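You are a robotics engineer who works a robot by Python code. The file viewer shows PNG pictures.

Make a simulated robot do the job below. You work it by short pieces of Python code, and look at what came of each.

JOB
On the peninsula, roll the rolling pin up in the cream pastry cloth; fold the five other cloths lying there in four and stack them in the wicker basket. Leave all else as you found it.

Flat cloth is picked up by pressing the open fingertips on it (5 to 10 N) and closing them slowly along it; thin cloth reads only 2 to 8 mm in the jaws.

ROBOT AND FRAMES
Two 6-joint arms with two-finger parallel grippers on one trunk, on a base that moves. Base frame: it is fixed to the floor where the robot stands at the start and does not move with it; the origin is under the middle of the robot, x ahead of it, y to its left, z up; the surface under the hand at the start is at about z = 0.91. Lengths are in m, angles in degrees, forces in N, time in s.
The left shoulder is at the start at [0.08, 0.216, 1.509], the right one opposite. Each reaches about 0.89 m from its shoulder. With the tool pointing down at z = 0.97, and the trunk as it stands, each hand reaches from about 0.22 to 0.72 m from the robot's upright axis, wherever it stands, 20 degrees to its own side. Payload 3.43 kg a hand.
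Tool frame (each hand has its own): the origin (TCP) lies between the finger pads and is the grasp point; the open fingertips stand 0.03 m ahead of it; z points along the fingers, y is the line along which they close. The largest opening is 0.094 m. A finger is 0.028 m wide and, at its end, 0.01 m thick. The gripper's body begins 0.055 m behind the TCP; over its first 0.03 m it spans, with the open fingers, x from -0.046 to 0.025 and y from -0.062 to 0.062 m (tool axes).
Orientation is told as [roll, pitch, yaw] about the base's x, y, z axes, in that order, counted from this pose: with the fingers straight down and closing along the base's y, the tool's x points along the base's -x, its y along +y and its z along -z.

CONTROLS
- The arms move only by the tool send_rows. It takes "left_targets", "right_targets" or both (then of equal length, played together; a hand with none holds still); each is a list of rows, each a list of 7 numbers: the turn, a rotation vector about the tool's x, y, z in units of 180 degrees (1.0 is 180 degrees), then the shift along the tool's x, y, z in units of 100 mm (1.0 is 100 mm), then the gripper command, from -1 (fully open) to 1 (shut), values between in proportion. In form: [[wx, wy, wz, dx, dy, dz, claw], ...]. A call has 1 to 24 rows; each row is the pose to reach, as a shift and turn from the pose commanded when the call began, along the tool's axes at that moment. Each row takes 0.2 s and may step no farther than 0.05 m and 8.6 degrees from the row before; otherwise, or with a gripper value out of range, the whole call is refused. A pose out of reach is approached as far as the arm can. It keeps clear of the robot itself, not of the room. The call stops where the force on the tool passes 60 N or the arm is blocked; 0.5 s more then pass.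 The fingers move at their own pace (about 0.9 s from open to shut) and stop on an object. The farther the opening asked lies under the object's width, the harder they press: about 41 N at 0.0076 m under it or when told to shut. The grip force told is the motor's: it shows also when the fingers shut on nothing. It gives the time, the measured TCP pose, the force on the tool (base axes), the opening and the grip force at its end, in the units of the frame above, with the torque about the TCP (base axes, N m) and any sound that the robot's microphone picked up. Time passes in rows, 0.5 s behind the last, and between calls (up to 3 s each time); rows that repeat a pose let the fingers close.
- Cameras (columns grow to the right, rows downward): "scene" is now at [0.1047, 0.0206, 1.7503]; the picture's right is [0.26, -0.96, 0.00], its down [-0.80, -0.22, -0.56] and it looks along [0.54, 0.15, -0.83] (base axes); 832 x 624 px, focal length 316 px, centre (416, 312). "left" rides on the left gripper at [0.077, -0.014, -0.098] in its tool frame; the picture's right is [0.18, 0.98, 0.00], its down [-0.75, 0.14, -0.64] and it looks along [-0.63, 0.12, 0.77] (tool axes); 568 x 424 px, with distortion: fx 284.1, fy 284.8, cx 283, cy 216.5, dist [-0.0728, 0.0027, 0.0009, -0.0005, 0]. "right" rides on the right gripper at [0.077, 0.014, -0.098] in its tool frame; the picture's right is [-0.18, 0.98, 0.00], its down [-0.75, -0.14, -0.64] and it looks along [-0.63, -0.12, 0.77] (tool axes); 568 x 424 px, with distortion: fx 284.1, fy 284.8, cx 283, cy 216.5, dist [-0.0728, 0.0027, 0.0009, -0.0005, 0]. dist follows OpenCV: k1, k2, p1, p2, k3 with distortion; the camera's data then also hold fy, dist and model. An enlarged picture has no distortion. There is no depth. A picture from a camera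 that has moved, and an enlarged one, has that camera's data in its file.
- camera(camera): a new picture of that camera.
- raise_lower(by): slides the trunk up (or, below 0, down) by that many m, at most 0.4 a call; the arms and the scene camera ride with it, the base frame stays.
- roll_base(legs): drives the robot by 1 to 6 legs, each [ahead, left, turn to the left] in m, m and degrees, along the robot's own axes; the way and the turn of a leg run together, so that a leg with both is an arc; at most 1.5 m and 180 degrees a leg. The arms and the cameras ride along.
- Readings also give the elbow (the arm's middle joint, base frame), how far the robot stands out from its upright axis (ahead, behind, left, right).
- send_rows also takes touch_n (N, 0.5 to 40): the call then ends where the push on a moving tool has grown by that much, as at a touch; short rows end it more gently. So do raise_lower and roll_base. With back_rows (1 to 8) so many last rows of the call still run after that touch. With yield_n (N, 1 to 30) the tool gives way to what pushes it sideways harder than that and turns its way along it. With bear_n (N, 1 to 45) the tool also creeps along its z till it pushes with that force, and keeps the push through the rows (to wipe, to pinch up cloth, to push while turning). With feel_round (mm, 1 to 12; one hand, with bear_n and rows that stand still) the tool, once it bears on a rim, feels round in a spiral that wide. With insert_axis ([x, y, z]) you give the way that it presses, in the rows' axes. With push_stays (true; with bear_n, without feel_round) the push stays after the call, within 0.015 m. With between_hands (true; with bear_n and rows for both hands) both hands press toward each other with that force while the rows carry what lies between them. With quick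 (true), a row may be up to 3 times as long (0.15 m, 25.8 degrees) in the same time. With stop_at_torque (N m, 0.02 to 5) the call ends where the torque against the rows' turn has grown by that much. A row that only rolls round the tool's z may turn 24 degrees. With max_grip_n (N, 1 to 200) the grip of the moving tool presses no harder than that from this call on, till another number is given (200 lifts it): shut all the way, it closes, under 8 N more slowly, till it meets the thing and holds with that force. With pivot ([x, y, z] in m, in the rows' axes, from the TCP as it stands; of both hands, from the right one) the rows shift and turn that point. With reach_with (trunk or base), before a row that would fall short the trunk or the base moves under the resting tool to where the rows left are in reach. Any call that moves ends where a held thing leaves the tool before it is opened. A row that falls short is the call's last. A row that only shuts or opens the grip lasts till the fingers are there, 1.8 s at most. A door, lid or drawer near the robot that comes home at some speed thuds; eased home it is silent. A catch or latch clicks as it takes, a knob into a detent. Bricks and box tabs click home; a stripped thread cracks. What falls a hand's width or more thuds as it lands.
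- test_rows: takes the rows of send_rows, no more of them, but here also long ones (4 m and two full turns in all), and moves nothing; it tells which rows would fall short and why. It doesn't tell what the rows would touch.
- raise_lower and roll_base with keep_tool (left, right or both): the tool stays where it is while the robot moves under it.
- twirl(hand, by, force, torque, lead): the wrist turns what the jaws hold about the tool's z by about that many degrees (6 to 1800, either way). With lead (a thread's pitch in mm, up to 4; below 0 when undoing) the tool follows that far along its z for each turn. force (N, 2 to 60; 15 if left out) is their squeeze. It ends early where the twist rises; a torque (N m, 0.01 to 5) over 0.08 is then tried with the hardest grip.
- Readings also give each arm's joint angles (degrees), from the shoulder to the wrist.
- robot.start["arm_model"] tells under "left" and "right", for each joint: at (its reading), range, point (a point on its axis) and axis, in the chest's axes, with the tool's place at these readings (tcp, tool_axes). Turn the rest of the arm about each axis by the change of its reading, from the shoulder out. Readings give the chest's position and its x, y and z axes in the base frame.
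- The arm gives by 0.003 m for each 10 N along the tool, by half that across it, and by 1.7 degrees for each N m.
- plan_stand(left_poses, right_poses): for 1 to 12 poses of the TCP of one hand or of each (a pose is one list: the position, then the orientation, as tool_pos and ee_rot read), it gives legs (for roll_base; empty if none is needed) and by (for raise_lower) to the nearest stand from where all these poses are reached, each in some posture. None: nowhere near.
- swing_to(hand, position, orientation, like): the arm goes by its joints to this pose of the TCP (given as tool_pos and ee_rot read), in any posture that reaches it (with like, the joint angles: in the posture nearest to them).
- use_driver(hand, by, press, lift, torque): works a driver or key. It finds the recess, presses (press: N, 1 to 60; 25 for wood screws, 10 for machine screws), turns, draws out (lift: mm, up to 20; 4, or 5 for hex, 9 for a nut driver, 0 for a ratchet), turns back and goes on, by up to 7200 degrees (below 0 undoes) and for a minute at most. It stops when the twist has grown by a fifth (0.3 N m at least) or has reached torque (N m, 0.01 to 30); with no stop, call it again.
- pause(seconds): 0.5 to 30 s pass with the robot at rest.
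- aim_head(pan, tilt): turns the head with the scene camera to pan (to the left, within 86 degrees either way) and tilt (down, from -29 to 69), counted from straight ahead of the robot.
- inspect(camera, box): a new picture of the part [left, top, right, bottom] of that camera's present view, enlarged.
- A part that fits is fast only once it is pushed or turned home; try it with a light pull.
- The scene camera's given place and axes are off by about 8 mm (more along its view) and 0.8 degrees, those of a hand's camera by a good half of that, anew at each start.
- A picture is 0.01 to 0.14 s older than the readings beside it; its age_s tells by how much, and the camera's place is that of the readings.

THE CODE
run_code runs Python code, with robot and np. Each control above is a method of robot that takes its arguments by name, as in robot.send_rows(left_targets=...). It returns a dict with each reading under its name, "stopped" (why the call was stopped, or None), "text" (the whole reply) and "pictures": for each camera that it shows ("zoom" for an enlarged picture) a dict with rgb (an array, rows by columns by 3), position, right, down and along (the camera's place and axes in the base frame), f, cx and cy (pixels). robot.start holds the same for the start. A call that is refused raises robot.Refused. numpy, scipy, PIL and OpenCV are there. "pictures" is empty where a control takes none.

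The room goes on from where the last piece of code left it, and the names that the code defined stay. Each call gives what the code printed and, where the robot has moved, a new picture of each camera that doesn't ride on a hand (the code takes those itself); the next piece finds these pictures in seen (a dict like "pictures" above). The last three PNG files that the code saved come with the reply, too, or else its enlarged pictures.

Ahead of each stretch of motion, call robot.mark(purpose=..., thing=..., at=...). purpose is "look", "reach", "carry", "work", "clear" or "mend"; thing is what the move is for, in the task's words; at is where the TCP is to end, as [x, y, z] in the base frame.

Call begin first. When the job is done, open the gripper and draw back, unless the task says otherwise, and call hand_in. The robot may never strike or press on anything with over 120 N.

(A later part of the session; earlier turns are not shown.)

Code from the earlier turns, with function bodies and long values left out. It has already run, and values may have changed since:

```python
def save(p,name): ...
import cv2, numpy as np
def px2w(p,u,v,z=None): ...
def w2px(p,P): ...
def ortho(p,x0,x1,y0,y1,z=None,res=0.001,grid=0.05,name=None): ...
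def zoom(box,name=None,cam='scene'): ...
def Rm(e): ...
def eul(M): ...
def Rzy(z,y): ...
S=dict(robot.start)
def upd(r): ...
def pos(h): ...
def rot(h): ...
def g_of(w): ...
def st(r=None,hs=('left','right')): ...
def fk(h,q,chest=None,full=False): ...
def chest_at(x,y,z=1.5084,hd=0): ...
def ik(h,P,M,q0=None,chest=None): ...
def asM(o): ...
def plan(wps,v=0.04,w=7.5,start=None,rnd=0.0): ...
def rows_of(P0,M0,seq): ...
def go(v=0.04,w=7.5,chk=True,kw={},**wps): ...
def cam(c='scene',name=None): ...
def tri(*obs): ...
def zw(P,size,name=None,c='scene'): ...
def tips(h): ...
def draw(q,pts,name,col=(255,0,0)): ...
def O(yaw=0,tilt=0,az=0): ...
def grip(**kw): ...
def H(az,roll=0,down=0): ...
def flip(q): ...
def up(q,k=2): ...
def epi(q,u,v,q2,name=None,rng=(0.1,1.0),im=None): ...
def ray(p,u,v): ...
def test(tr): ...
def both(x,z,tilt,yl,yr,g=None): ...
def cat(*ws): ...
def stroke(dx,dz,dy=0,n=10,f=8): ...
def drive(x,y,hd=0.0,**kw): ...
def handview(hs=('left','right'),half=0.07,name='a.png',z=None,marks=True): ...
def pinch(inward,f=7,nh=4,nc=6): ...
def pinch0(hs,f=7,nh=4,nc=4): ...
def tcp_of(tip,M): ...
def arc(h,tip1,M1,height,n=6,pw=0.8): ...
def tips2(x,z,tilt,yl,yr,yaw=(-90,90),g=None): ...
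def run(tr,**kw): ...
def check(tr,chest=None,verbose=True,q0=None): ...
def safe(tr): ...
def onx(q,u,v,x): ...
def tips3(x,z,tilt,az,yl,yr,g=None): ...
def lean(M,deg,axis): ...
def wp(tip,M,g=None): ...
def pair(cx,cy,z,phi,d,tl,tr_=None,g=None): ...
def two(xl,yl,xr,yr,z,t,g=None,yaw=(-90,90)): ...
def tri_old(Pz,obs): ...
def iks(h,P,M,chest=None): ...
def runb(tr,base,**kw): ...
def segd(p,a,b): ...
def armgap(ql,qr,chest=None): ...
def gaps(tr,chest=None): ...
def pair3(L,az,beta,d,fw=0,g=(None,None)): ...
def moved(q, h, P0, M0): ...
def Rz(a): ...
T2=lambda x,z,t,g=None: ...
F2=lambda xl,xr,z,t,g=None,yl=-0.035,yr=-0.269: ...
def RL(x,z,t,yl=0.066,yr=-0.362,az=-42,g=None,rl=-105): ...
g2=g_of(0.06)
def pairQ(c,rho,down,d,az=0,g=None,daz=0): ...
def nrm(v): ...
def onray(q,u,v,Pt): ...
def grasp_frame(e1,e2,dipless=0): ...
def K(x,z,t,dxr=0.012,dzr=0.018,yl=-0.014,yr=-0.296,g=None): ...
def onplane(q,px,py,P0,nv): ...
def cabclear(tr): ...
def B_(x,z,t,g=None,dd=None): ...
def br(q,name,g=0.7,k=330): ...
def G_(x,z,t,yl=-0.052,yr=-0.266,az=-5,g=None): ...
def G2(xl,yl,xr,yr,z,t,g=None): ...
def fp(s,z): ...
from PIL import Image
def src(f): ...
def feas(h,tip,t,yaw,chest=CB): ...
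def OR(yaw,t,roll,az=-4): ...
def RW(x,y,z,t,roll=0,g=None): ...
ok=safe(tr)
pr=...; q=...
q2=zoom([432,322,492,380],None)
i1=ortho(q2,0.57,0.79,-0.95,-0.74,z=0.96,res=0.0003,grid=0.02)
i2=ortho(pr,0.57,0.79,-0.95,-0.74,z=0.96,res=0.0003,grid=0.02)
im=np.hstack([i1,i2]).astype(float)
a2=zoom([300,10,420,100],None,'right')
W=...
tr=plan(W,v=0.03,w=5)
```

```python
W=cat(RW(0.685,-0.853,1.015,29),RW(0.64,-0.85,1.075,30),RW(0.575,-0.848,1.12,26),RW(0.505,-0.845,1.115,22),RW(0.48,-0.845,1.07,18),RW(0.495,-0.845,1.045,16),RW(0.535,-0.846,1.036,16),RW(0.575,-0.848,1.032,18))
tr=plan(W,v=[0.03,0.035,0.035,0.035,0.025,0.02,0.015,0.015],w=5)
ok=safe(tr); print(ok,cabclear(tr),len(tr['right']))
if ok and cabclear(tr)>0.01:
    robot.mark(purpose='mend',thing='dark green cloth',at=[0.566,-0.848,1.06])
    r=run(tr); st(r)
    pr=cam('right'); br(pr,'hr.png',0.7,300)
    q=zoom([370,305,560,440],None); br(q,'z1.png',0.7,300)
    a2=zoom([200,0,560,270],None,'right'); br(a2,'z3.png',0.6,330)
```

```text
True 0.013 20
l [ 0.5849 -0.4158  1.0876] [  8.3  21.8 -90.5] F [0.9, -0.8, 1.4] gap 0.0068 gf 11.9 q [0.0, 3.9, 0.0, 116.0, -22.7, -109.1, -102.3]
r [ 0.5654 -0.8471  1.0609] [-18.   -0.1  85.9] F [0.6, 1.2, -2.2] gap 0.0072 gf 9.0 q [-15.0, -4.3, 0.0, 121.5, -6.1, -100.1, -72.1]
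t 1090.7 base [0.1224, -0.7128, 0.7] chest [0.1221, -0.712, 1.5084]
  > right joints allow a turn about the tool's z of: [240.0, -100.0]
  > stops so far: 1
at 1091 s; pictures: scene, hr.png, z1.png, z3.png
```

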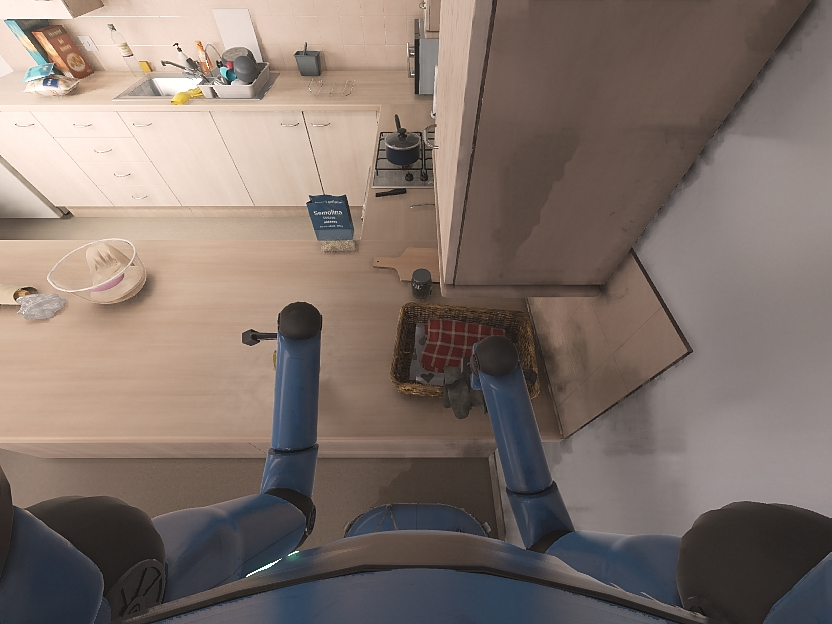

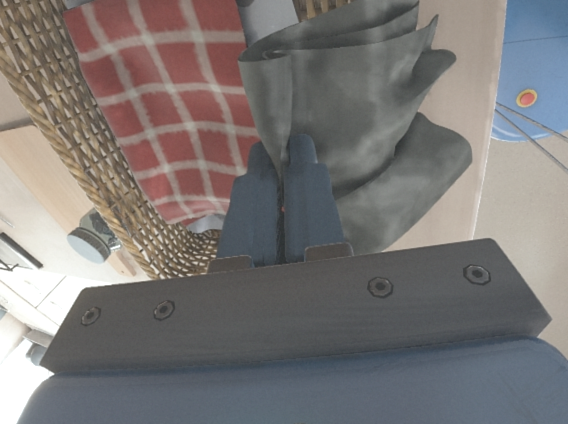

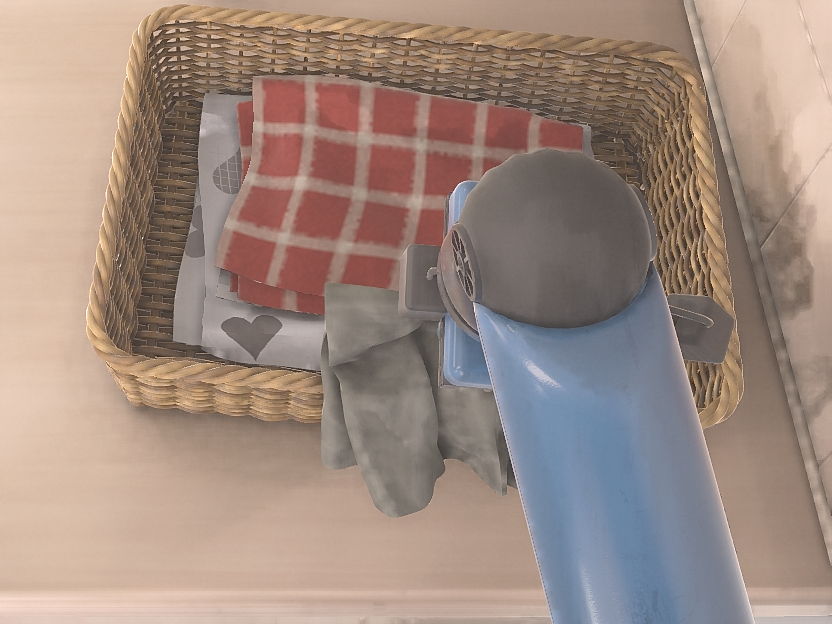

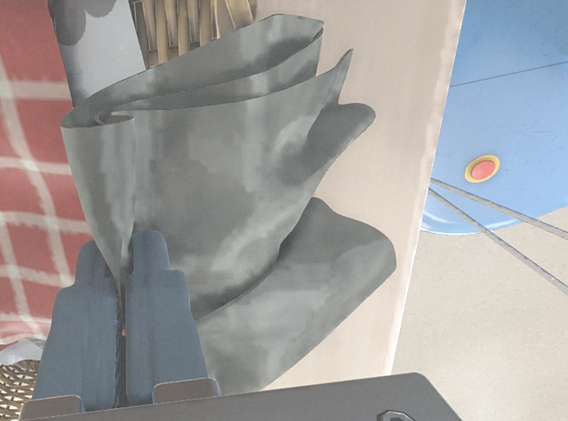

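```python
W=cat(RW(0.615,-0.85,1.022,20),RW(0.64,-0.851,0.998,22),RW(0.662,-0.852,0.98,24),RW(0.695,-0.853,0.975,27),RW(0.72,-0.854,0.974,29))
tr=plan(W,v=0.014,w=5)
ok=safe(tr); print(ok,cabclear(tr),len(tr['right']))
if ok and cabclear(tr)>0.01:
    robot.mark(purpose='carry',thing='dark green cloth',at=[0.705,-0.854,1.0])
    r=run(tr); st(r)
    pr=cam('right'); br(pr,'hr.png',0.7,300)
    q=zoom([370,285,560,420],None); br(q,'z1.png',0.7,300)
    q2=zoom([432,322,492,380],None)
    i1=ortho(q2,0.57,0.79,-0.95,-0.74,z=0.96,res=0.0003,grid=0.02)
    i2=ortho(pr,0.57,0.79,-0.95,-0.74,z=0.96,res=0.0003,grid=0.02)
    im=np.hstack([i1,i2]).astype(float); Image.fromarray(np.clip((im/255)**0.65*320,0,255).astype('uint8')).save('o.png')
```

```text
True 0.016 13
l [ 0.5852 -0.4157  1.0874] [  8.3  21.8 -90.5] F [1.7, -0.4, 1.2] gap 0.0068 gf 12.2 q [0.0, 3.9, 0.0, 116.0, -22.7, -109.1, -102.3]
r [ 0.7061 -0.8529  1.0003] [-28.7   0.   85.9] F [0.0, -1.4, -0.7] gap 0.0072 gf 8.6 q [-10.6, 8.8, 0.0, 92.2, -7.7, -73.4, -74.1]
t 1094.2 base [0.1224, -0.7128, 0.7] chest [0.1225, -0.7119, 1.5084]
  > right joints allow a turn about the tool's z of: [240.0, -90.0]
  > stops so far: 1
at 1094 s; pictures: scene, hr.png, z1.png, o.png
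```

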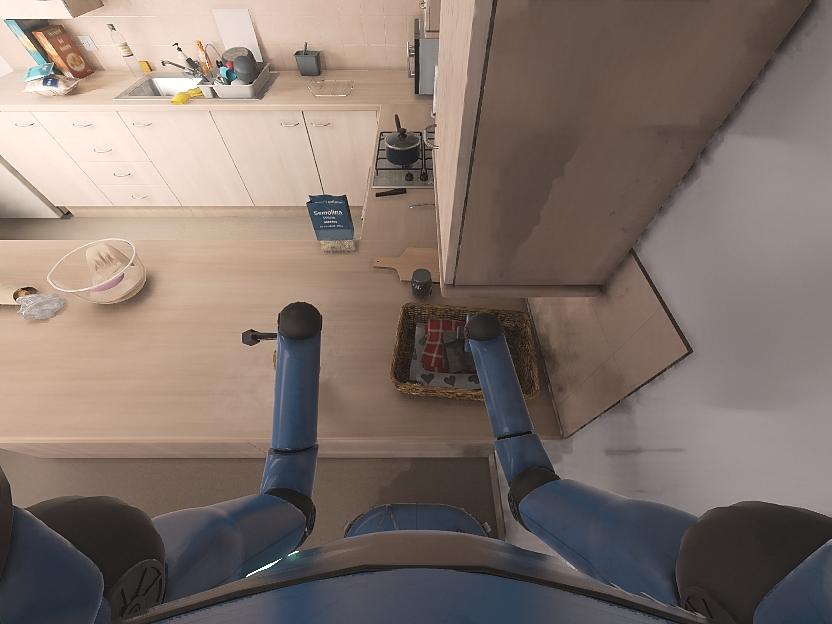

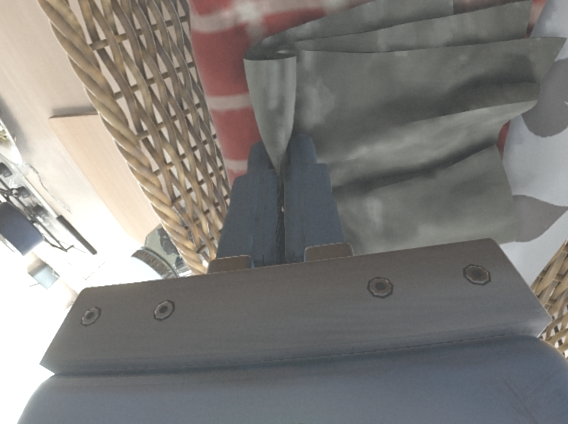

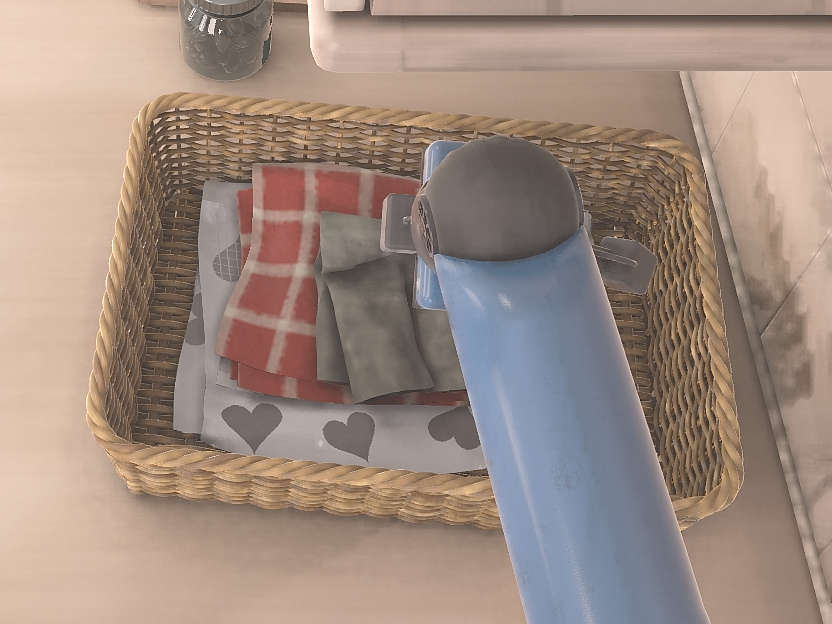

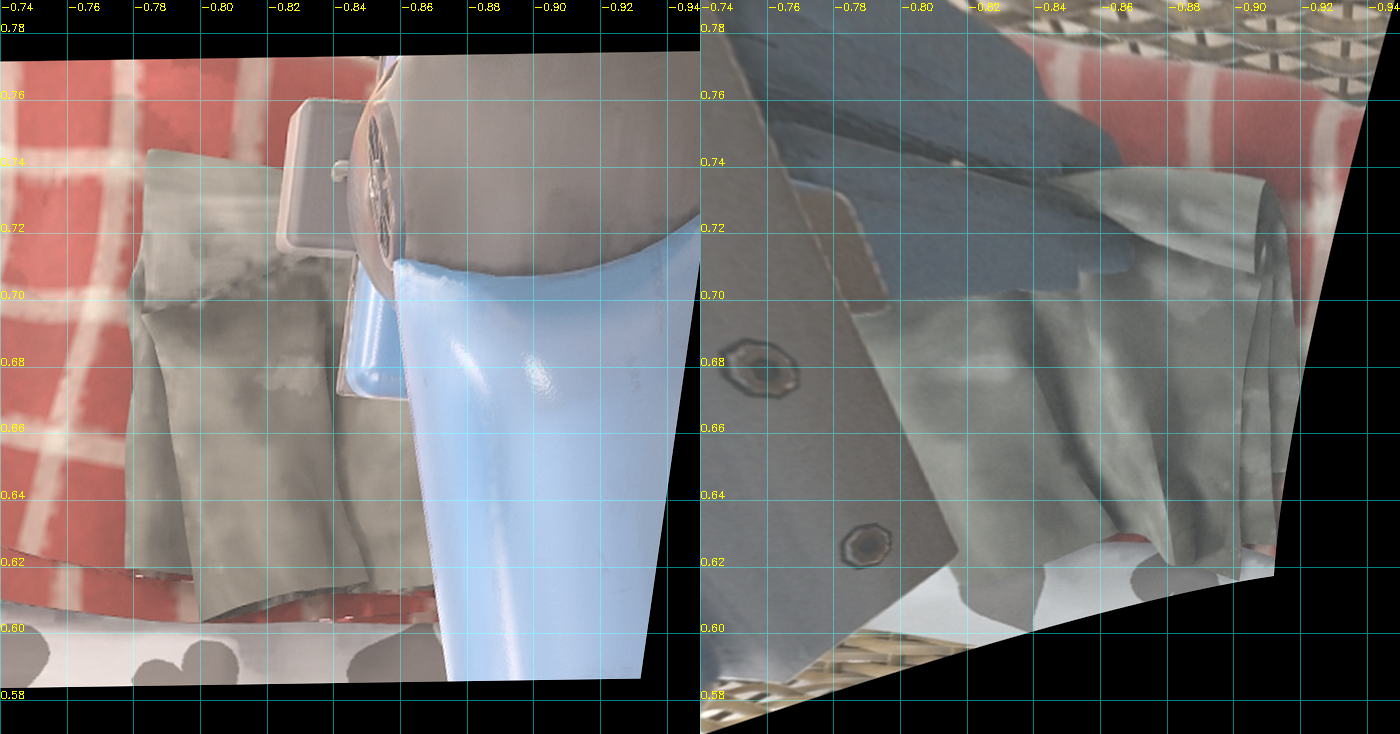

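```python
print(onplane(q,480,128,np.array([0,0,1.008]),np.array([0,0,1.])).round(3))
tr=plan(RW(0.727,-0.854,0.974,30),v=0.014)
r=run(tr)
robot.mark(purpose='clear',thing='dark green cloth',at=[0.58,-0.87,1.11])
r=grip(right=g_of(0.021)); st(r,('right',))
W=cat(RW(0.73,-0.854,0.977,31),RW(0.745,-0.854,0.979,34),RW(0.762,-0.854,0.983,38),RW(0.76,-0.854,1.012,46),RW(0.67,-0.87,1.065,50),RW(0.59,-0.90,1.09,42))
tr=plan(W,v=[0.012,0.012,0.012,0.02,0.035,0.04],w=5)
ok=safe(tr); print(ok,cabclear(tr),len(tr['right']))
if ok and cabclear(tr)>0.01:
    r=run(tr); st(r)
    pr=cam('right'); br(pr,'hr.png',0.7,300)
    q=zoom([370,285,560,420],None); br(q,'z1.png',0.7,300)
    q2=zoom([430,318,510,380],None); br(q2,'z2.png',0.6,330)
```

```text
[ 0.782 -0.888  1.008]
Traceback (most recent call last):
  File "code349", line 2, in <module>
    tr=plan(RW(0.727,-0.854,0.974,30),v=0.014)
  File "code4", line 60, in plan
    P=cur[h][0] if P is None else np.array(P,float); M=cur[h][1] if o is None else asM(o); g=cur[h][2] if g is None else g
                                                                                   ~~~^^^
  File "code4", line 50, in asM
    o=np.array(o,float); return o if o.shape==(3,3) else Rm(o)
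                                                         ~~^^^
  File "code4", line 5, in Rm
    def Rm(e): return R.from_euler('xyz',e,degrees=True).as_matrix()@R0
                      ~~~~~~~~~~~~^^^^^^^^^^^^^^^^^^^^^^
ValueError: Expected `angles` to be at most 2-dimensional with width equal to number of axes specified, got () for shape
at 1094 s; pictures: none, as the robot has not moved
```

```python
robot.mark(purpose='clear',thing='dark green cloth',at=[0.57,-0.90,1.11])
r=grip(right=g_of(0.021)); st(r,('right',))
W=cat(RW(0.724,-0.854,0.977,30),RW(0.74,-0.854,0.979,33),RW(0.756,-0.854,0.982,37),RW(0.754,-0.854,1.012,45),RW(0.67,-0.87,1.065,50),RW(0.59,-0.90,1.09,42))
tr=plan(W,v=[0.012,0.012,0.012,0.02,0.035,0.04],w=5)
ok=safe(tr); print(ok,cabclear(tr),len(tr['right']))
if ok and cabclear(tr)>0.01:
    r=run(tr); st(r)
    pr=cam('right'); br(pr,'hr.png',0.7,300)
    q=zoom([370,285,560,420],None); br(q,'z1.png',0.7,300)
    q2=zoom([430,318,510,380],None); br(q2,'z2.png',0.6,330)
```

```text
r [ 0.7052 -0.8529  1.0011] [-28.7   0.   85.9] F [-0.3, -1.5, -1.8] gap 0.0212 gf 0.1 q [-10.6, 8.7, 0.0, 92.5, -7.7, -73.5, -74.1]
t 1095.0 base [0.1224, -0.7128, 0.7] chest [0.1221, -0.712, 1.5084]
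  > left_mean force: [1.6, -0.52, 1.18]
  > right_mean force: [-0.28, -1.51, -1.8]
  > right joints allow a turn about the tool's z of: [240.0, -90.0]
  > stops so far: 1
True 0.015 13
l [ 0.5854 -0.4157  1.0873] [  8.3  21.8 -90.5] F [-0.6, -1.8, 1.1] gap 0.0068 gf 12.1 q [0.0, 3.9, 0.0, 116.0, -22.7, -109.1, -102.3]
r [ 0.5698 -0.8993  1.1117] [-42.2   0.3  86.5] F [0.7, -1.3, -1.9] gap 0.0212 gf 0.1 q [-8.4, -16.8, 0.0, 134.1, -9.0, -76.0, -78.6]
t 1098.7 base [0.1224, -0.7128, 0.7] chest [0.1227, -0.7119, 1.5084]
  > right joints allow a turn about the tool's z of: [250.0, -90.0]
  > stops so far: 1
at 1100 s; pictures: scene, hr.png, z1.png, z2.png
```

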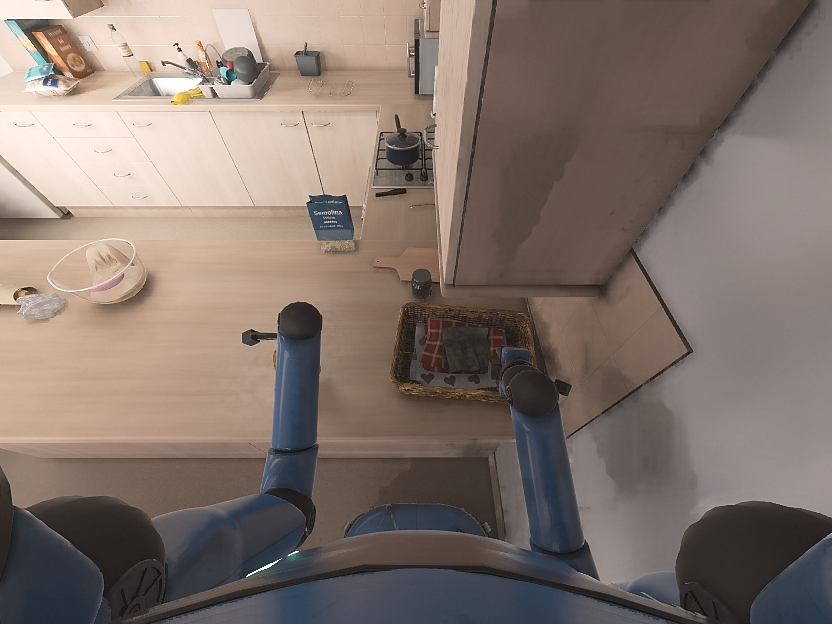

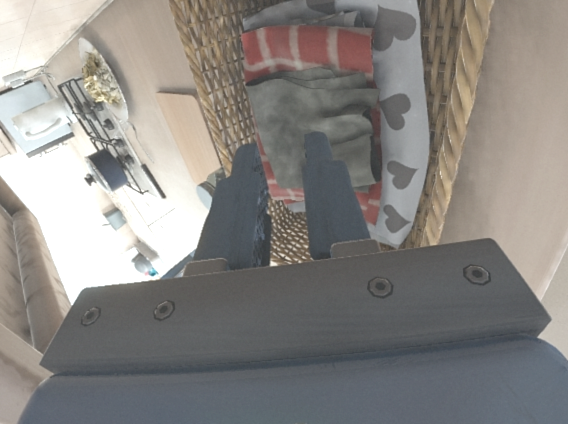

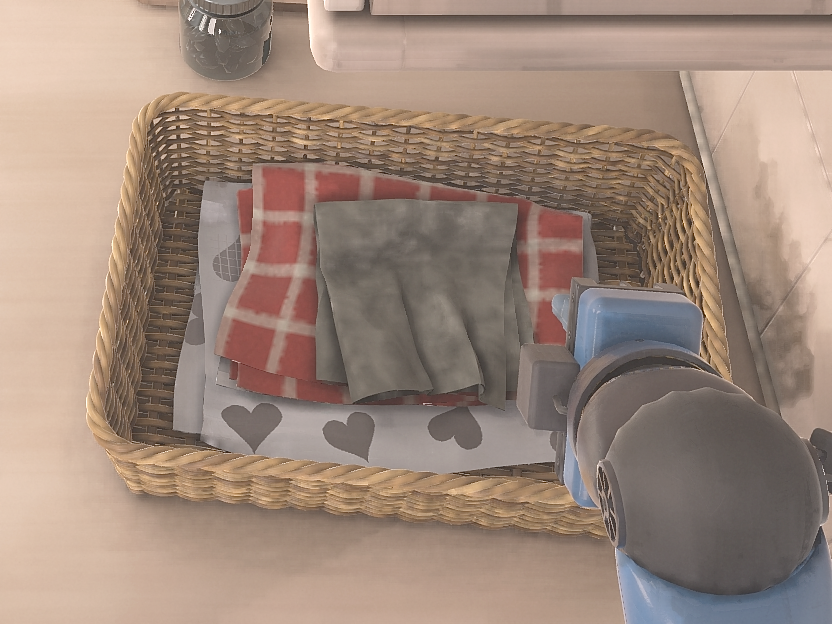

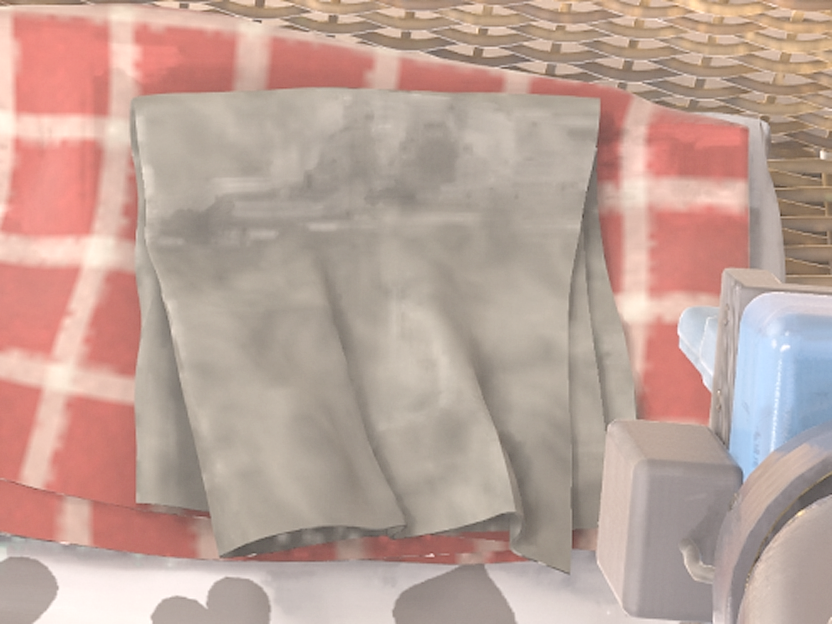

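```python
for px,py in ((132,97),(600,98),(137,503),(570,573),(220,555)): print(onplane(q2,px,py,np.array([0,0,0.965]),np.array([0,0,1.])).round(3))
def LW(x,y,z,t,roll=0,g=None): return dict(left=wp([x,y,z],OR(-94,t,roll),g))
def both(a,b): return {**a,**b}
W=cat(both(LW(0.51,-0.54,1.075,12,-14),RW(0.46,-0.93,1.07,26,0,g2)),
      both(LW(0.465,-0.69,1.075,14,-8),RW(0.35,-0.94,1.0,12,0,-1)),
      both(LW(0.47,-0.82,1.068,16,-2),RW(0.33,-0.94,0.98,9,0,-1)))
tr=plan(W,v=0.04,w=6)
print(safe(tr),cabclear(tr),len(tr['left']),gaps(tr)); check(tr)
q_=dict(left=np.array(S['left_joint angles'],float),right=np.array(S['right_joint angles'],float))
for h in q_:
    for P,M,g in tr[h]: q_[h],e=ik(h,P,M,q_[h])
    print(h,np.array(fk(h,q_[h],None,True)[2]).round(3)[[1,3,5]])
```

```text
[ 0.748 -0.78   0.965]
[ 0.75  -0.918  0.965]
[ 0.617 -0.777  0.965]
[ 0.598 -0.892  0.965]
[ 0.602 -0.798  0.965]
check left 12 rows err 0.0134 jump 7 elbow z 1.14 end q [ -59.   10.    0.  112.  -15. -113.  -43.] (7, array([ -48.,   -4.,    0.,  128.,  -18., -115.,  -55.]))
False 0.096 12 [np.float64(0.388), np.float64(0.376), np.float64(0.361), np.float64(0.345), np.float64(0.321), np.float64(0.297), np.float64(0.275), np.float64(0.254), np.float64(0.232), np.float64(0.21), np.float64(0.19), np.float64(0.173)]
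check left 12 rows err 0.0134 jump 7 elbow z 1.14 end q [ -59.   10.    0.  112.  -15. -113.  -43.] (7, array([ -48.,   -4.,    0.,  128.,  -18., -115.,  -55.]))
check right 12 rows err 0.0000 jump 4 elbow z 1.16 end q [  8. -45.   0. 139.   0. -85. -93.] 
left [[ 0.199 -0.495  1.509]
 [ 0.251 -0.579  1.158]
 [ 0.405 -0.824  1.294]]
right [[ 0.205 -0.927  1.509]
 [-0.024 -0.899  1.226]
 [ 0.293 -0.937  1.212]]
at 1100 s; pictures: none, as the robot has not moved
```

```python
W=cat(both(LW(0.51,-0.54,1.075,18,-14),RW(0.46,-0.93,1.07,26,0,g2)),
      both(LW(0.467,-0.69,1.072,21,-6),RW(0.345,-0.94,1.0,12,0,-1)),
      both(LW(0.472,-0.82,1.065,20,-1),RW(0.325,-0.94,0.94,7,0,-1)))
tr=plan(W,v=0.04,w=6)
ok=safe(tr); print(ok,cabclear(tr),len(tr['left']),min(gaps(tr)))
if ok:
    robot.mark(purpose='carry',thing='yellow checked cloth',at=[0.462,-0.82,1.093])
    r=run(tr); st(r)
    pl=cam('left'); br(pl,'hl.png',0.8,280)
    q=zoom([370,305,600,475],None); br(q,'z1.png',0.7,300)
```

```text
left hand would fall short: row 11, 12, 13 (row 11: the arm would meet the robot's body; short by 0.017 m and 1.0 degrees; no clear posture reaches the last pose from here; it does with the base -0.1 m ahead and 0.0 to the left; it does with the tool turned by [-14.0, 1.0, -5.0] degrees about the base axes; with reach_with the robot looks for a place from which the rows are in reach)
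False 0.096 12 0.175
at 1100 s; pictures: scene
```

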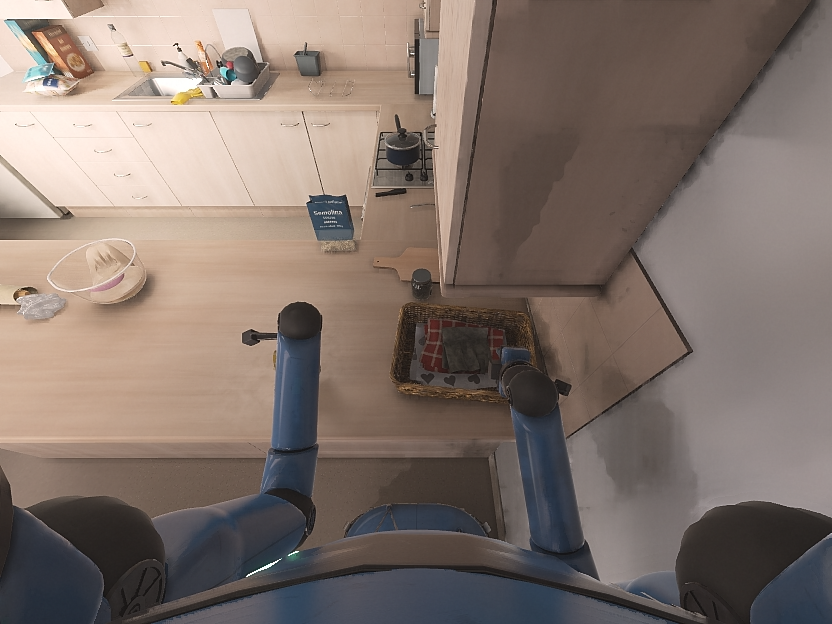

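```python
for (x1,y1,z1,t1),(x2,y2,z2,t2) in ((((0.482,-0.79,1.045,13),(0.505,-0.825,1.04,12))),(((0.485,-0.78,1.04,12),(0.51,-0.82,1.038,11))),(((0.485,-0.76,1.042,13),(0.52,-0.81,1.038,12)))):
    W=cat(both(LW(0.51,-0.54,1.06,15,-12),RW(0.46,-0.93,1.07,26,0,g2)),
      both(LW(0.478,-0.68,1.048,16,-3),RW(0.345,-0.94,1.0,12,0,-1)),
      both(LW(x1,y1,z1,t1,0),RW(0.325,-0.94,0.94,7,0,-1)),
      both(LW(x2,y2,z2,t2,0),RW(0.325,-0.94,0.94,7,0,-1)),
      both(LW(0.54,-0.833,1.035,13,0),RW(0.325,-0.94,0.94,7,0,-1)),
      both(LW(0.572,-0.836,1.032,14,0),RW(0.325,-0.94,0.94,7,0,-1)))
    tr=plan(W,v=[0.04,0.04,0.035,0.018,0.015,0.015],w=6)
    ok=safe(tr); print(ok,cabclear(tr),len(tr['left']),min(gaps(tr)))
```

```text
True 0.067 21 0.211
True 0.067 20 0.22
True 0.067 21 0.228
at 1100 s; pictures: scene
```

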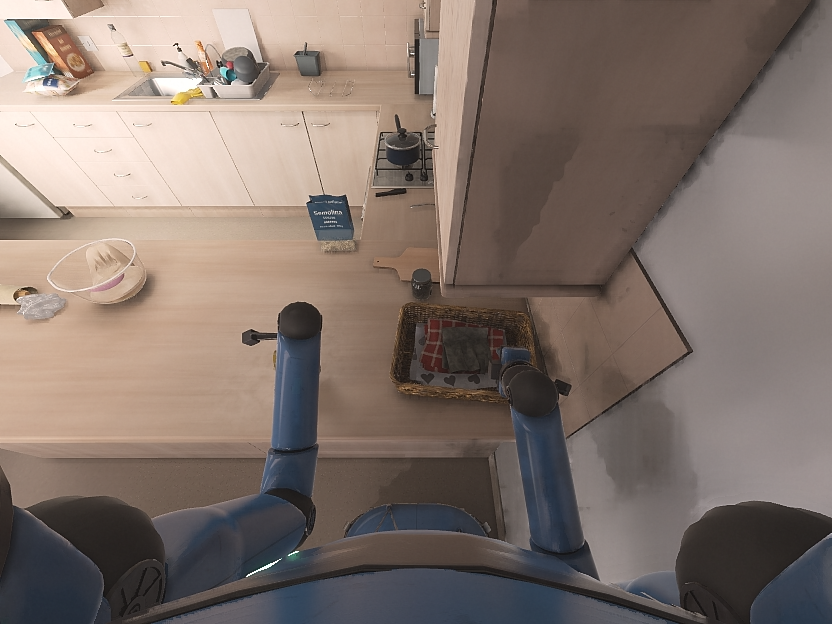

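```python
PK=RW(0.325,-0.94,0.94,7,0,-1)
W=cat(both(LW(0.495,-0.54,1.06,17,-12),RW(0.46,-0.93,1.07,26,0,g2)),
      both(LW(0.476,-0.68,1.048,16,-3),RW(0.345,-0.94,1.0,12,0,-1)),
      both(LW(0.482,-0.79,1.045,13,0),PK),
      both(LW(0.505,-0.825,1.04,12,0),PK),
      both(LW(0.54,-0.833,1.035,13,0),PK),
      both(LW(0.572,-0.836,1.032,14,0),PK))
tr=plan(W,v=[0.04,0.04,0.035,0.018,0.015,0.015],w=6)
ok=safe(tr); print(ok,cabclear(tr),len(tr['left']),min(gaps(tr)))
if ok:
    robot.mark(purpose='carry',thing='yellow checked cloth',at=[0.705,-0.836,1.015])
    r=run(tr); st(r)
    pl=cam('left'); br(pl,'hl.png',0.8,280)
    q=zoom([370,305,600,475],None); br(q,'z1.png',0.7,300)
```

```text
True 0.067 22 0.211
l [ 0.5644 -0.8361  1.0609] [ 13.8   0.2 -94. ] F [1.3, 0.2, 0.3] gap 0.0068 gf 12.0 q [-47.6, 19.1, 0.0, 92.4, -9.7, -101.3, -49.9]
r [ 0.3213 -0.9386  0.9694] [-6.9 -0.3 85.7] F [2.0, -1.2, -2.9] gap 0.094 gf 0.0 q [7.5, -43.7, 0.0, 131.7, 0.6, -81.1, -92.6]
t 1105.3 base [0.1224, -0.7128, 0.7] chest [0.1221, -0.7124, 1.5084]
  > left joints allow a turn about the tool's z of: [120.0, -220.0]
  > right joints allow a turn about the tool's z of: [260.0, -80.0]
  > stops so far: 1
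at 1106 s; pictures: scene, hl.png, z1.png
```

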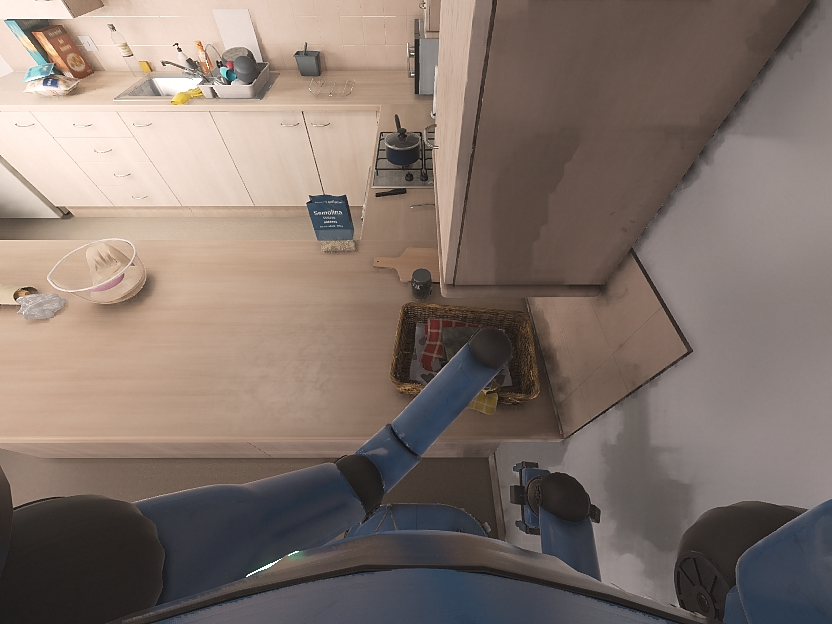

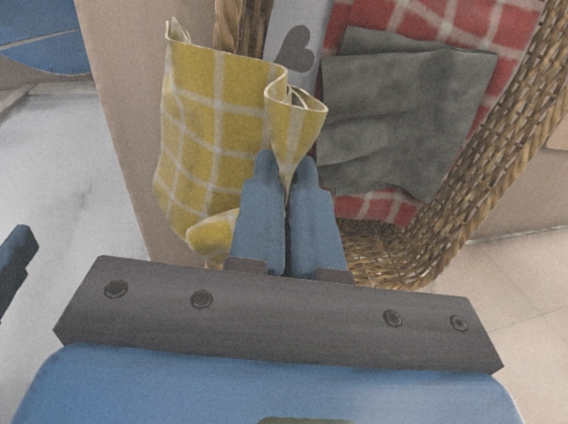

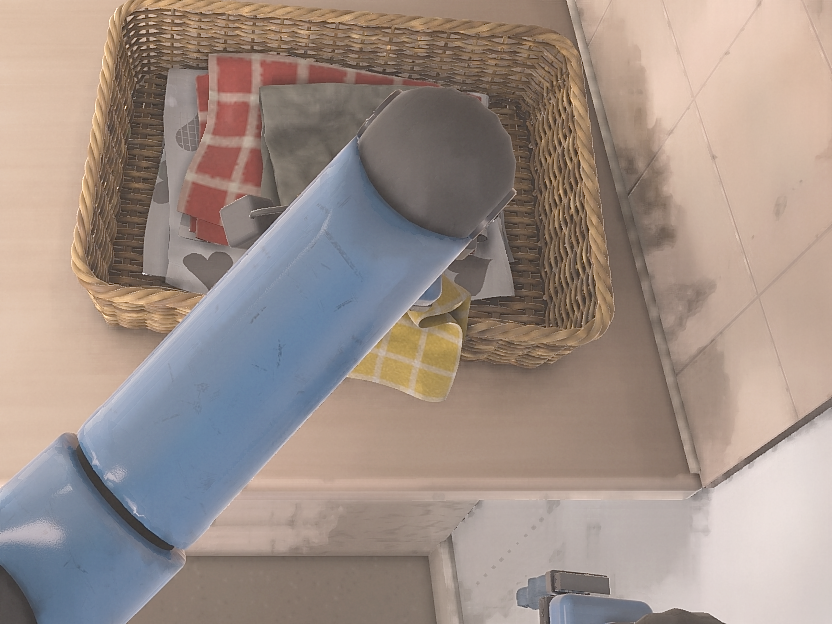

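```python
W=cat(LW(0.625,-0.837,1.022,21),LW(0.665,-0.838,1.003,26),LW(0.712,-0.839,0.99,31))
tr=plan(W,v=0.014,w=5)
ok=safe(tr); print(ok,cabclear(tr),len(tr['left']))
if ok and cabclear(tr)>0.01:
    r=run(tr); st(r)
    pl=cam('left'); br(pl,'hl.png',0.8,280)
    q=zoom([370,285,560,420],None); br(q,'z1.png',0.7,300)
    i2=ortho(pl,0.57,0.79,-0.95,-0.74,z=0.978,res=0.0003,grid=0.02,name='o.png')
```

```text
True 0.015 12
l [ 0.6968 -0.8376  1.0165] [ 31.2  -0.1 -94. ] F [0.8, -0.5, 0.2] gap 0.0068 gf 11.9 q [-41.3, 26.6, 0.0, 68.5, -19.1, -70.1, -50.8]
r [ 0.3215 -0.9383  0.9694] [-6.9 -0.3 85.7] F [1.7, -0.9, -2.2] gap 0.094 gf 0.1 q [7.5, -43.7, 0.0, 131.7, 0.6, -81.1, -92.6]
t 1108.6 base [0.1224, -0.7128, 0.7] chest [0.1224, -0.712, 1.5084]
  > left joints allow a turn about the tool's z of: [120.0, -220.0]
  > stops so far: 1
at 1109 s; pictures: scene, hl.png, z1.png, o.png
```

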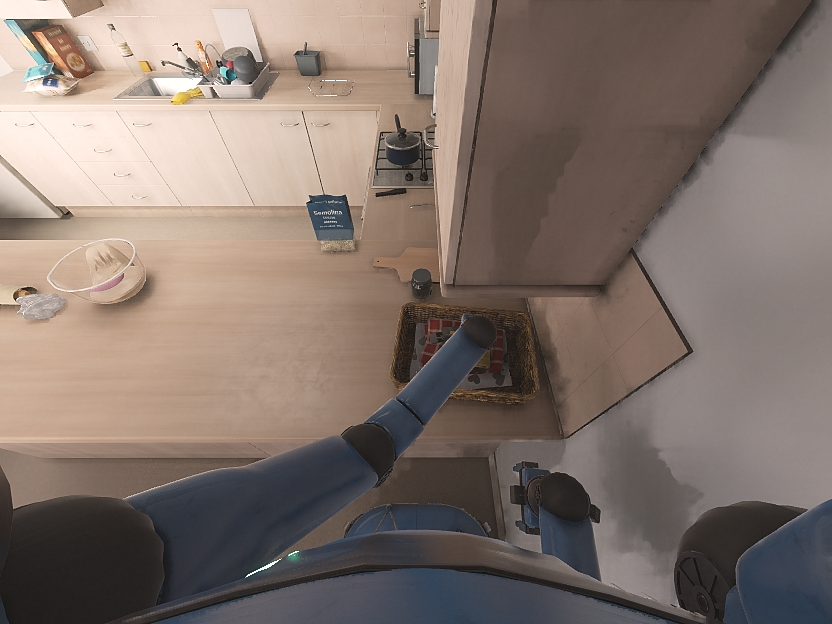

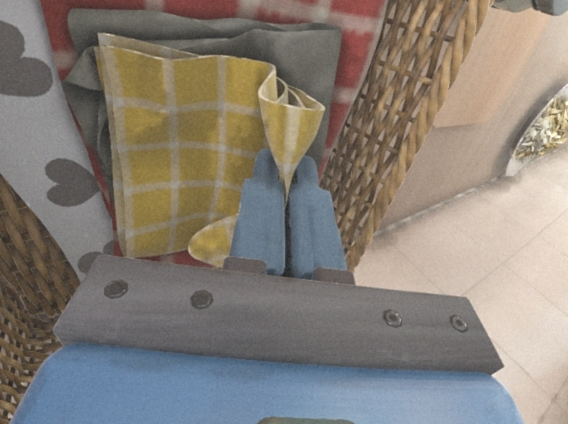

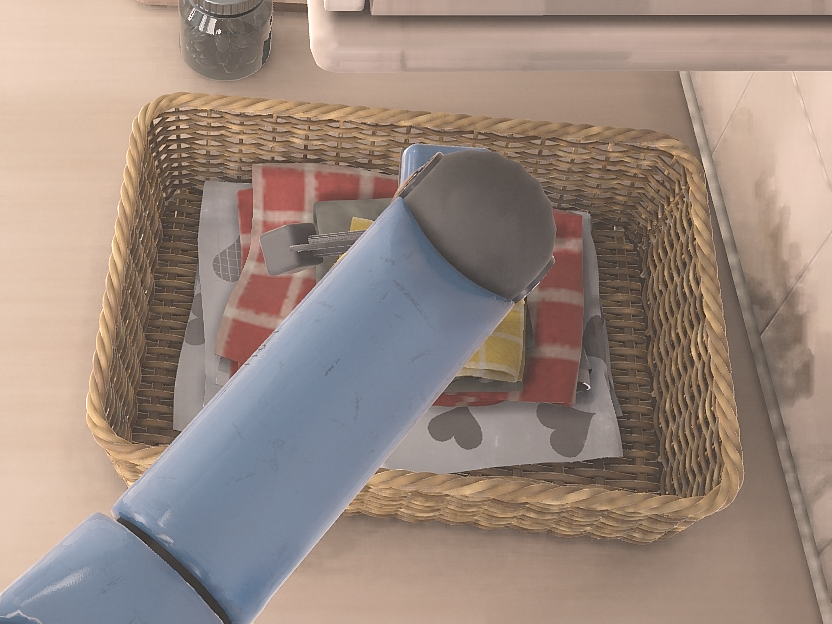

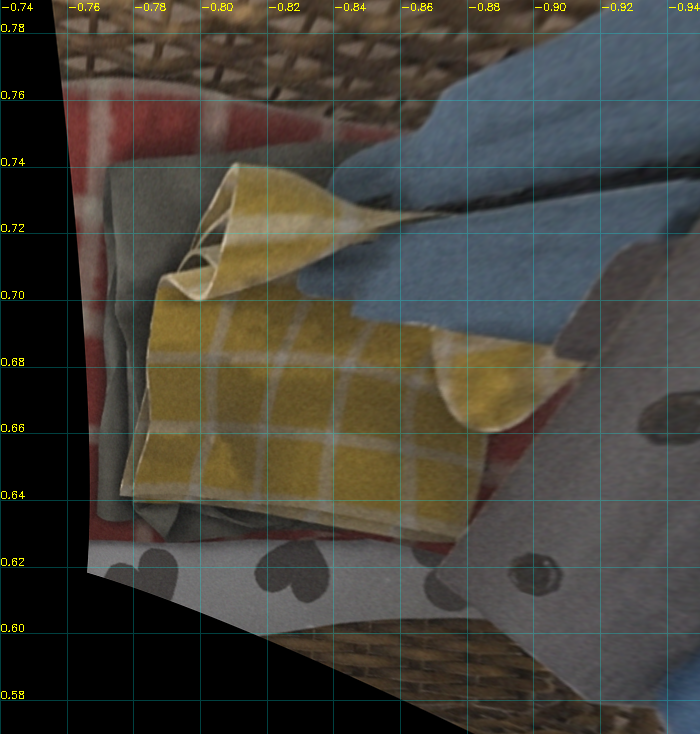

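```python
print(pl['position'])
print('hem right corner',tri((q,520,381),(pl,124,258)))
print('green far-left',tri((q,314,203),(pl,341,28)))
print('ridge open end',tri((q,352,218),(pl,324,108)))
for z in (0.95,0.96,0.97):
    a=onplane(pl,98,34,np.array([0,0,z]),np.array([0,0,1.])); b=onplane(pl,124,258,np.array([0,0,z]),np.array([0,0,1.])); print(z,a.round(3),b.round(3),np.linalg.norm(a-b).round(3))
a2=zoom([160,170,300,275],None,'left'); br(a2,'z3.png',0.8,280)
```

```text
[ 0.6381 -0.7557  1.0923]
hem right corner (array([ 0.6249, -0.9068,  0.951 ]), [0.0002, 0.0002])
green far-left (array([ 0.744 , -0.7758,  0.9729]), [0.003, 0.003])
ridge open end (array([ 0.714 , -0.7986,  1.0045]), [0.0026, 0.0026])
0.95 [ 0.642 -0.781  0.95 ] [ 0.625 -0.908  0.95 ] 0.128
0.96 [ 0.642 -0.779  0.96 ] [ 0.626 -0.897  0.96 ] 0.119
0.97 [ 0.642 -0.778  0.97 ] [ 0.627 -0.887  0.97 ] 0.11
at 1109 s; pictures: z3.png
```

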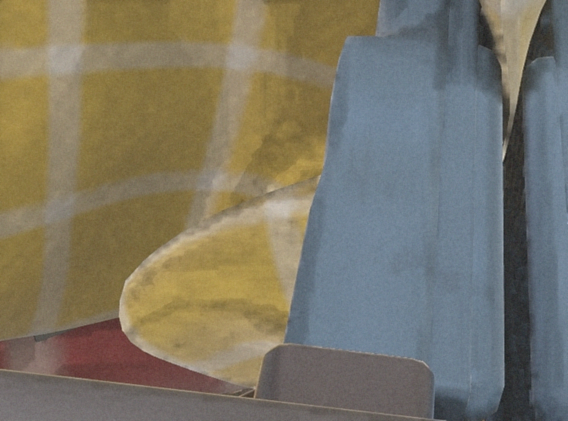

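```python
W=cat(LW(0.716,-0.841,0.988,32),LW(0.735,-0.85,0.99,35),LW(0.752,-0.864,0.994,39),LW(0.748,-0.862,1.02,48),LW(0.68,-0.82,1.07,52))
g21=g_of(0.021)
tr=plan(W,v=[0.012,0.012,0.012,0.02,0.035],w=5)
ok=safe(tr); print(ok,cabclear(tr),len(tr['left']))
if ok and cabclear(tr)>0.01:
    robot.mark(purpose='clear',thing='yellow checked cloth',at=[0.656,-0.82,1.088])
    r=grip(left=g21)
    tr=plan(W,v=[0.012,0.012,0.012,0.02,0.035],w=5)
    r=run(tr); st(r)
    pl=cam('left'); br(pl,'hl.png',0.8,280)
    q=zoom([370,285,560,420],None); br(q,'z1.png',0.7,300)
```

```text
True 0.016 10
l [ 0.6572 -0.8187  1.0886] [ 51.8   0.  -94.1] F [0.4, -1.3, 2.1] gap 0.0209 gf 0.0 q [-47.1, 12.6, 0.0, 93.6, -34.9, -67.2, -45.5]
r [ 0.3215 -0.9387  0.9693] [-6.9 -0.3 85.7] F [0.6, -0.6, -1.3] gap 0.094 gf 0.1 q [7.6, -43.7, 0.0, 131.7, 0.6, -81.1, -92.6]
t 1112.0 base [0.1224, -0.7128, 0.7] chest [0.1224, -0.7125, 1.5084]
  > left joints allow a turn about the tool's z of: [120.0, -210.0]
  > stops so far: 1
at 1112 s; pictures: scene, hl.png, z1.png
```

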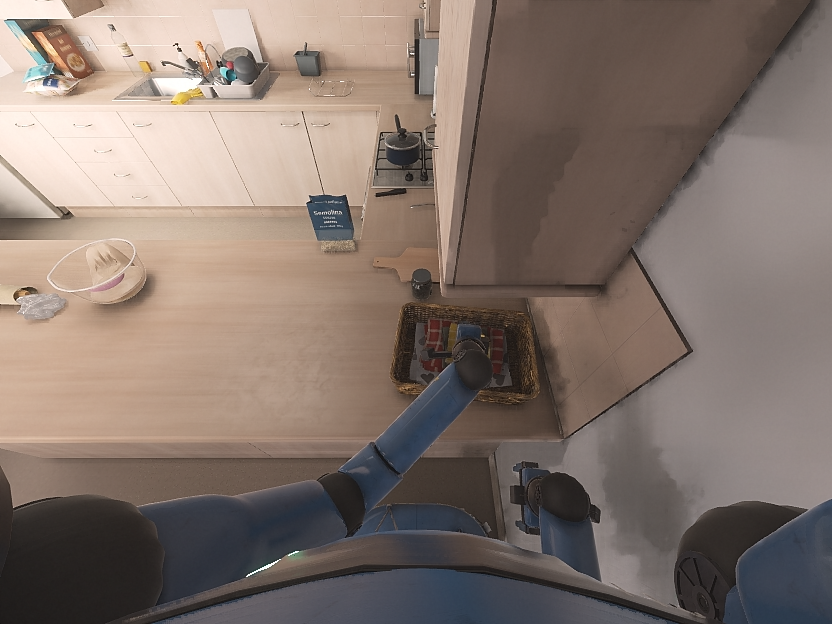

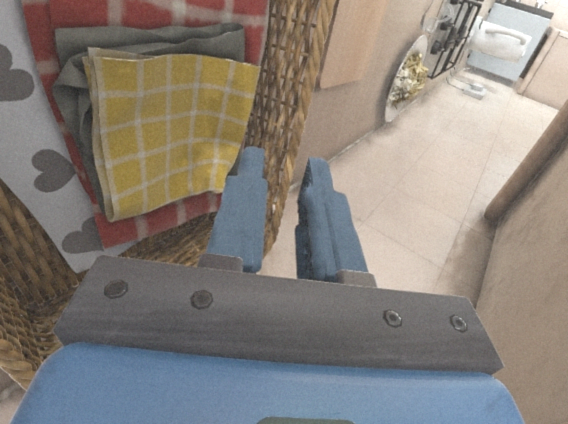

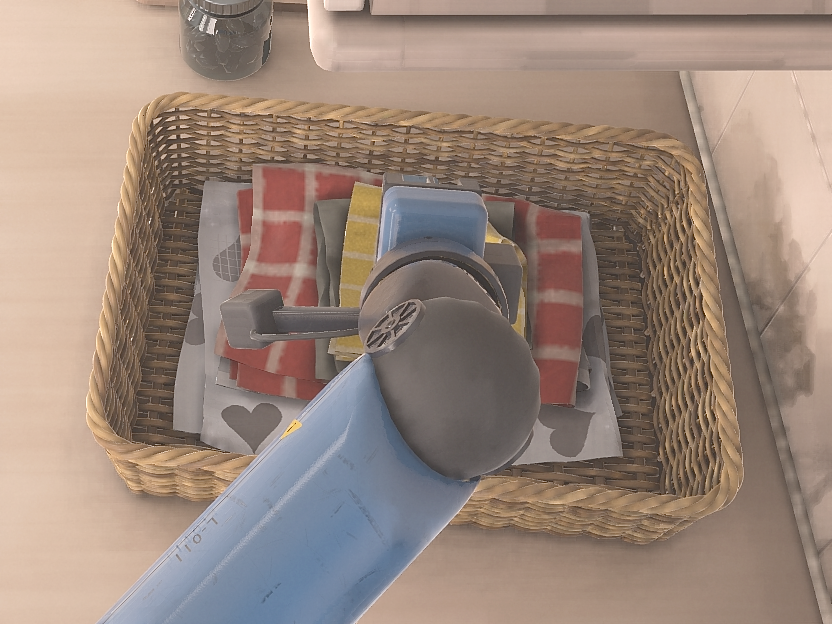

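```python
W=cat(LW(0.62,-0.74,1.10,48,0,g2),LW(0.56,-0.58,1.10,36,0,-1))
tr=plan(W,v=0.04,w=6)
ok=safe(tr); print(ok,cabclear(tr),len(tr['left']))
if ok and cabclear(tr)>0.01:
    robot.mark(purpose='clear',thing='yellow checked cloth',at=[0.542,-0.58,1.124])
    r=run(tr); st(r)
    pl=cam('left'); br(pl,'hl.png',0.8,280)
    q=zoom([380,290,550,410],None); br(q,'z1.png',0.7,300)
    q2=zoom([430,312,510,378],None); br(q2,'z2.png',0.7,300)
```

```text
True 0.034 8
l [ 0.5408 -0.5784  1.1245] [ 36.1  -0.3 -94.1] F [3.2, -0.8, 0.4] gap 0.094 gf 0.1 q [-19.2, -14.1, 0.0, 137.2, -8.2, -87.8, -77.9]
r [ 0.321  -0.9383  0.9695] [-7.  -0.3 85.7] F [0.2, 1.0, -1.5] gap 0.094 gf 0.1 q [7.6, -43.7, 0.0, 131.7, 0.6, -81.1, -92.6]
t 1114.2 base [0.1224, -0.7128, 0.7] chest [0.1216, -0.7119, 1.5084]
  > left joints allow a turn about the tool's z of: [90.0, -250.0]
  > stops so far: 1
at 1114 s; pictures: scene, hl.png, z1.png, z2.png
```

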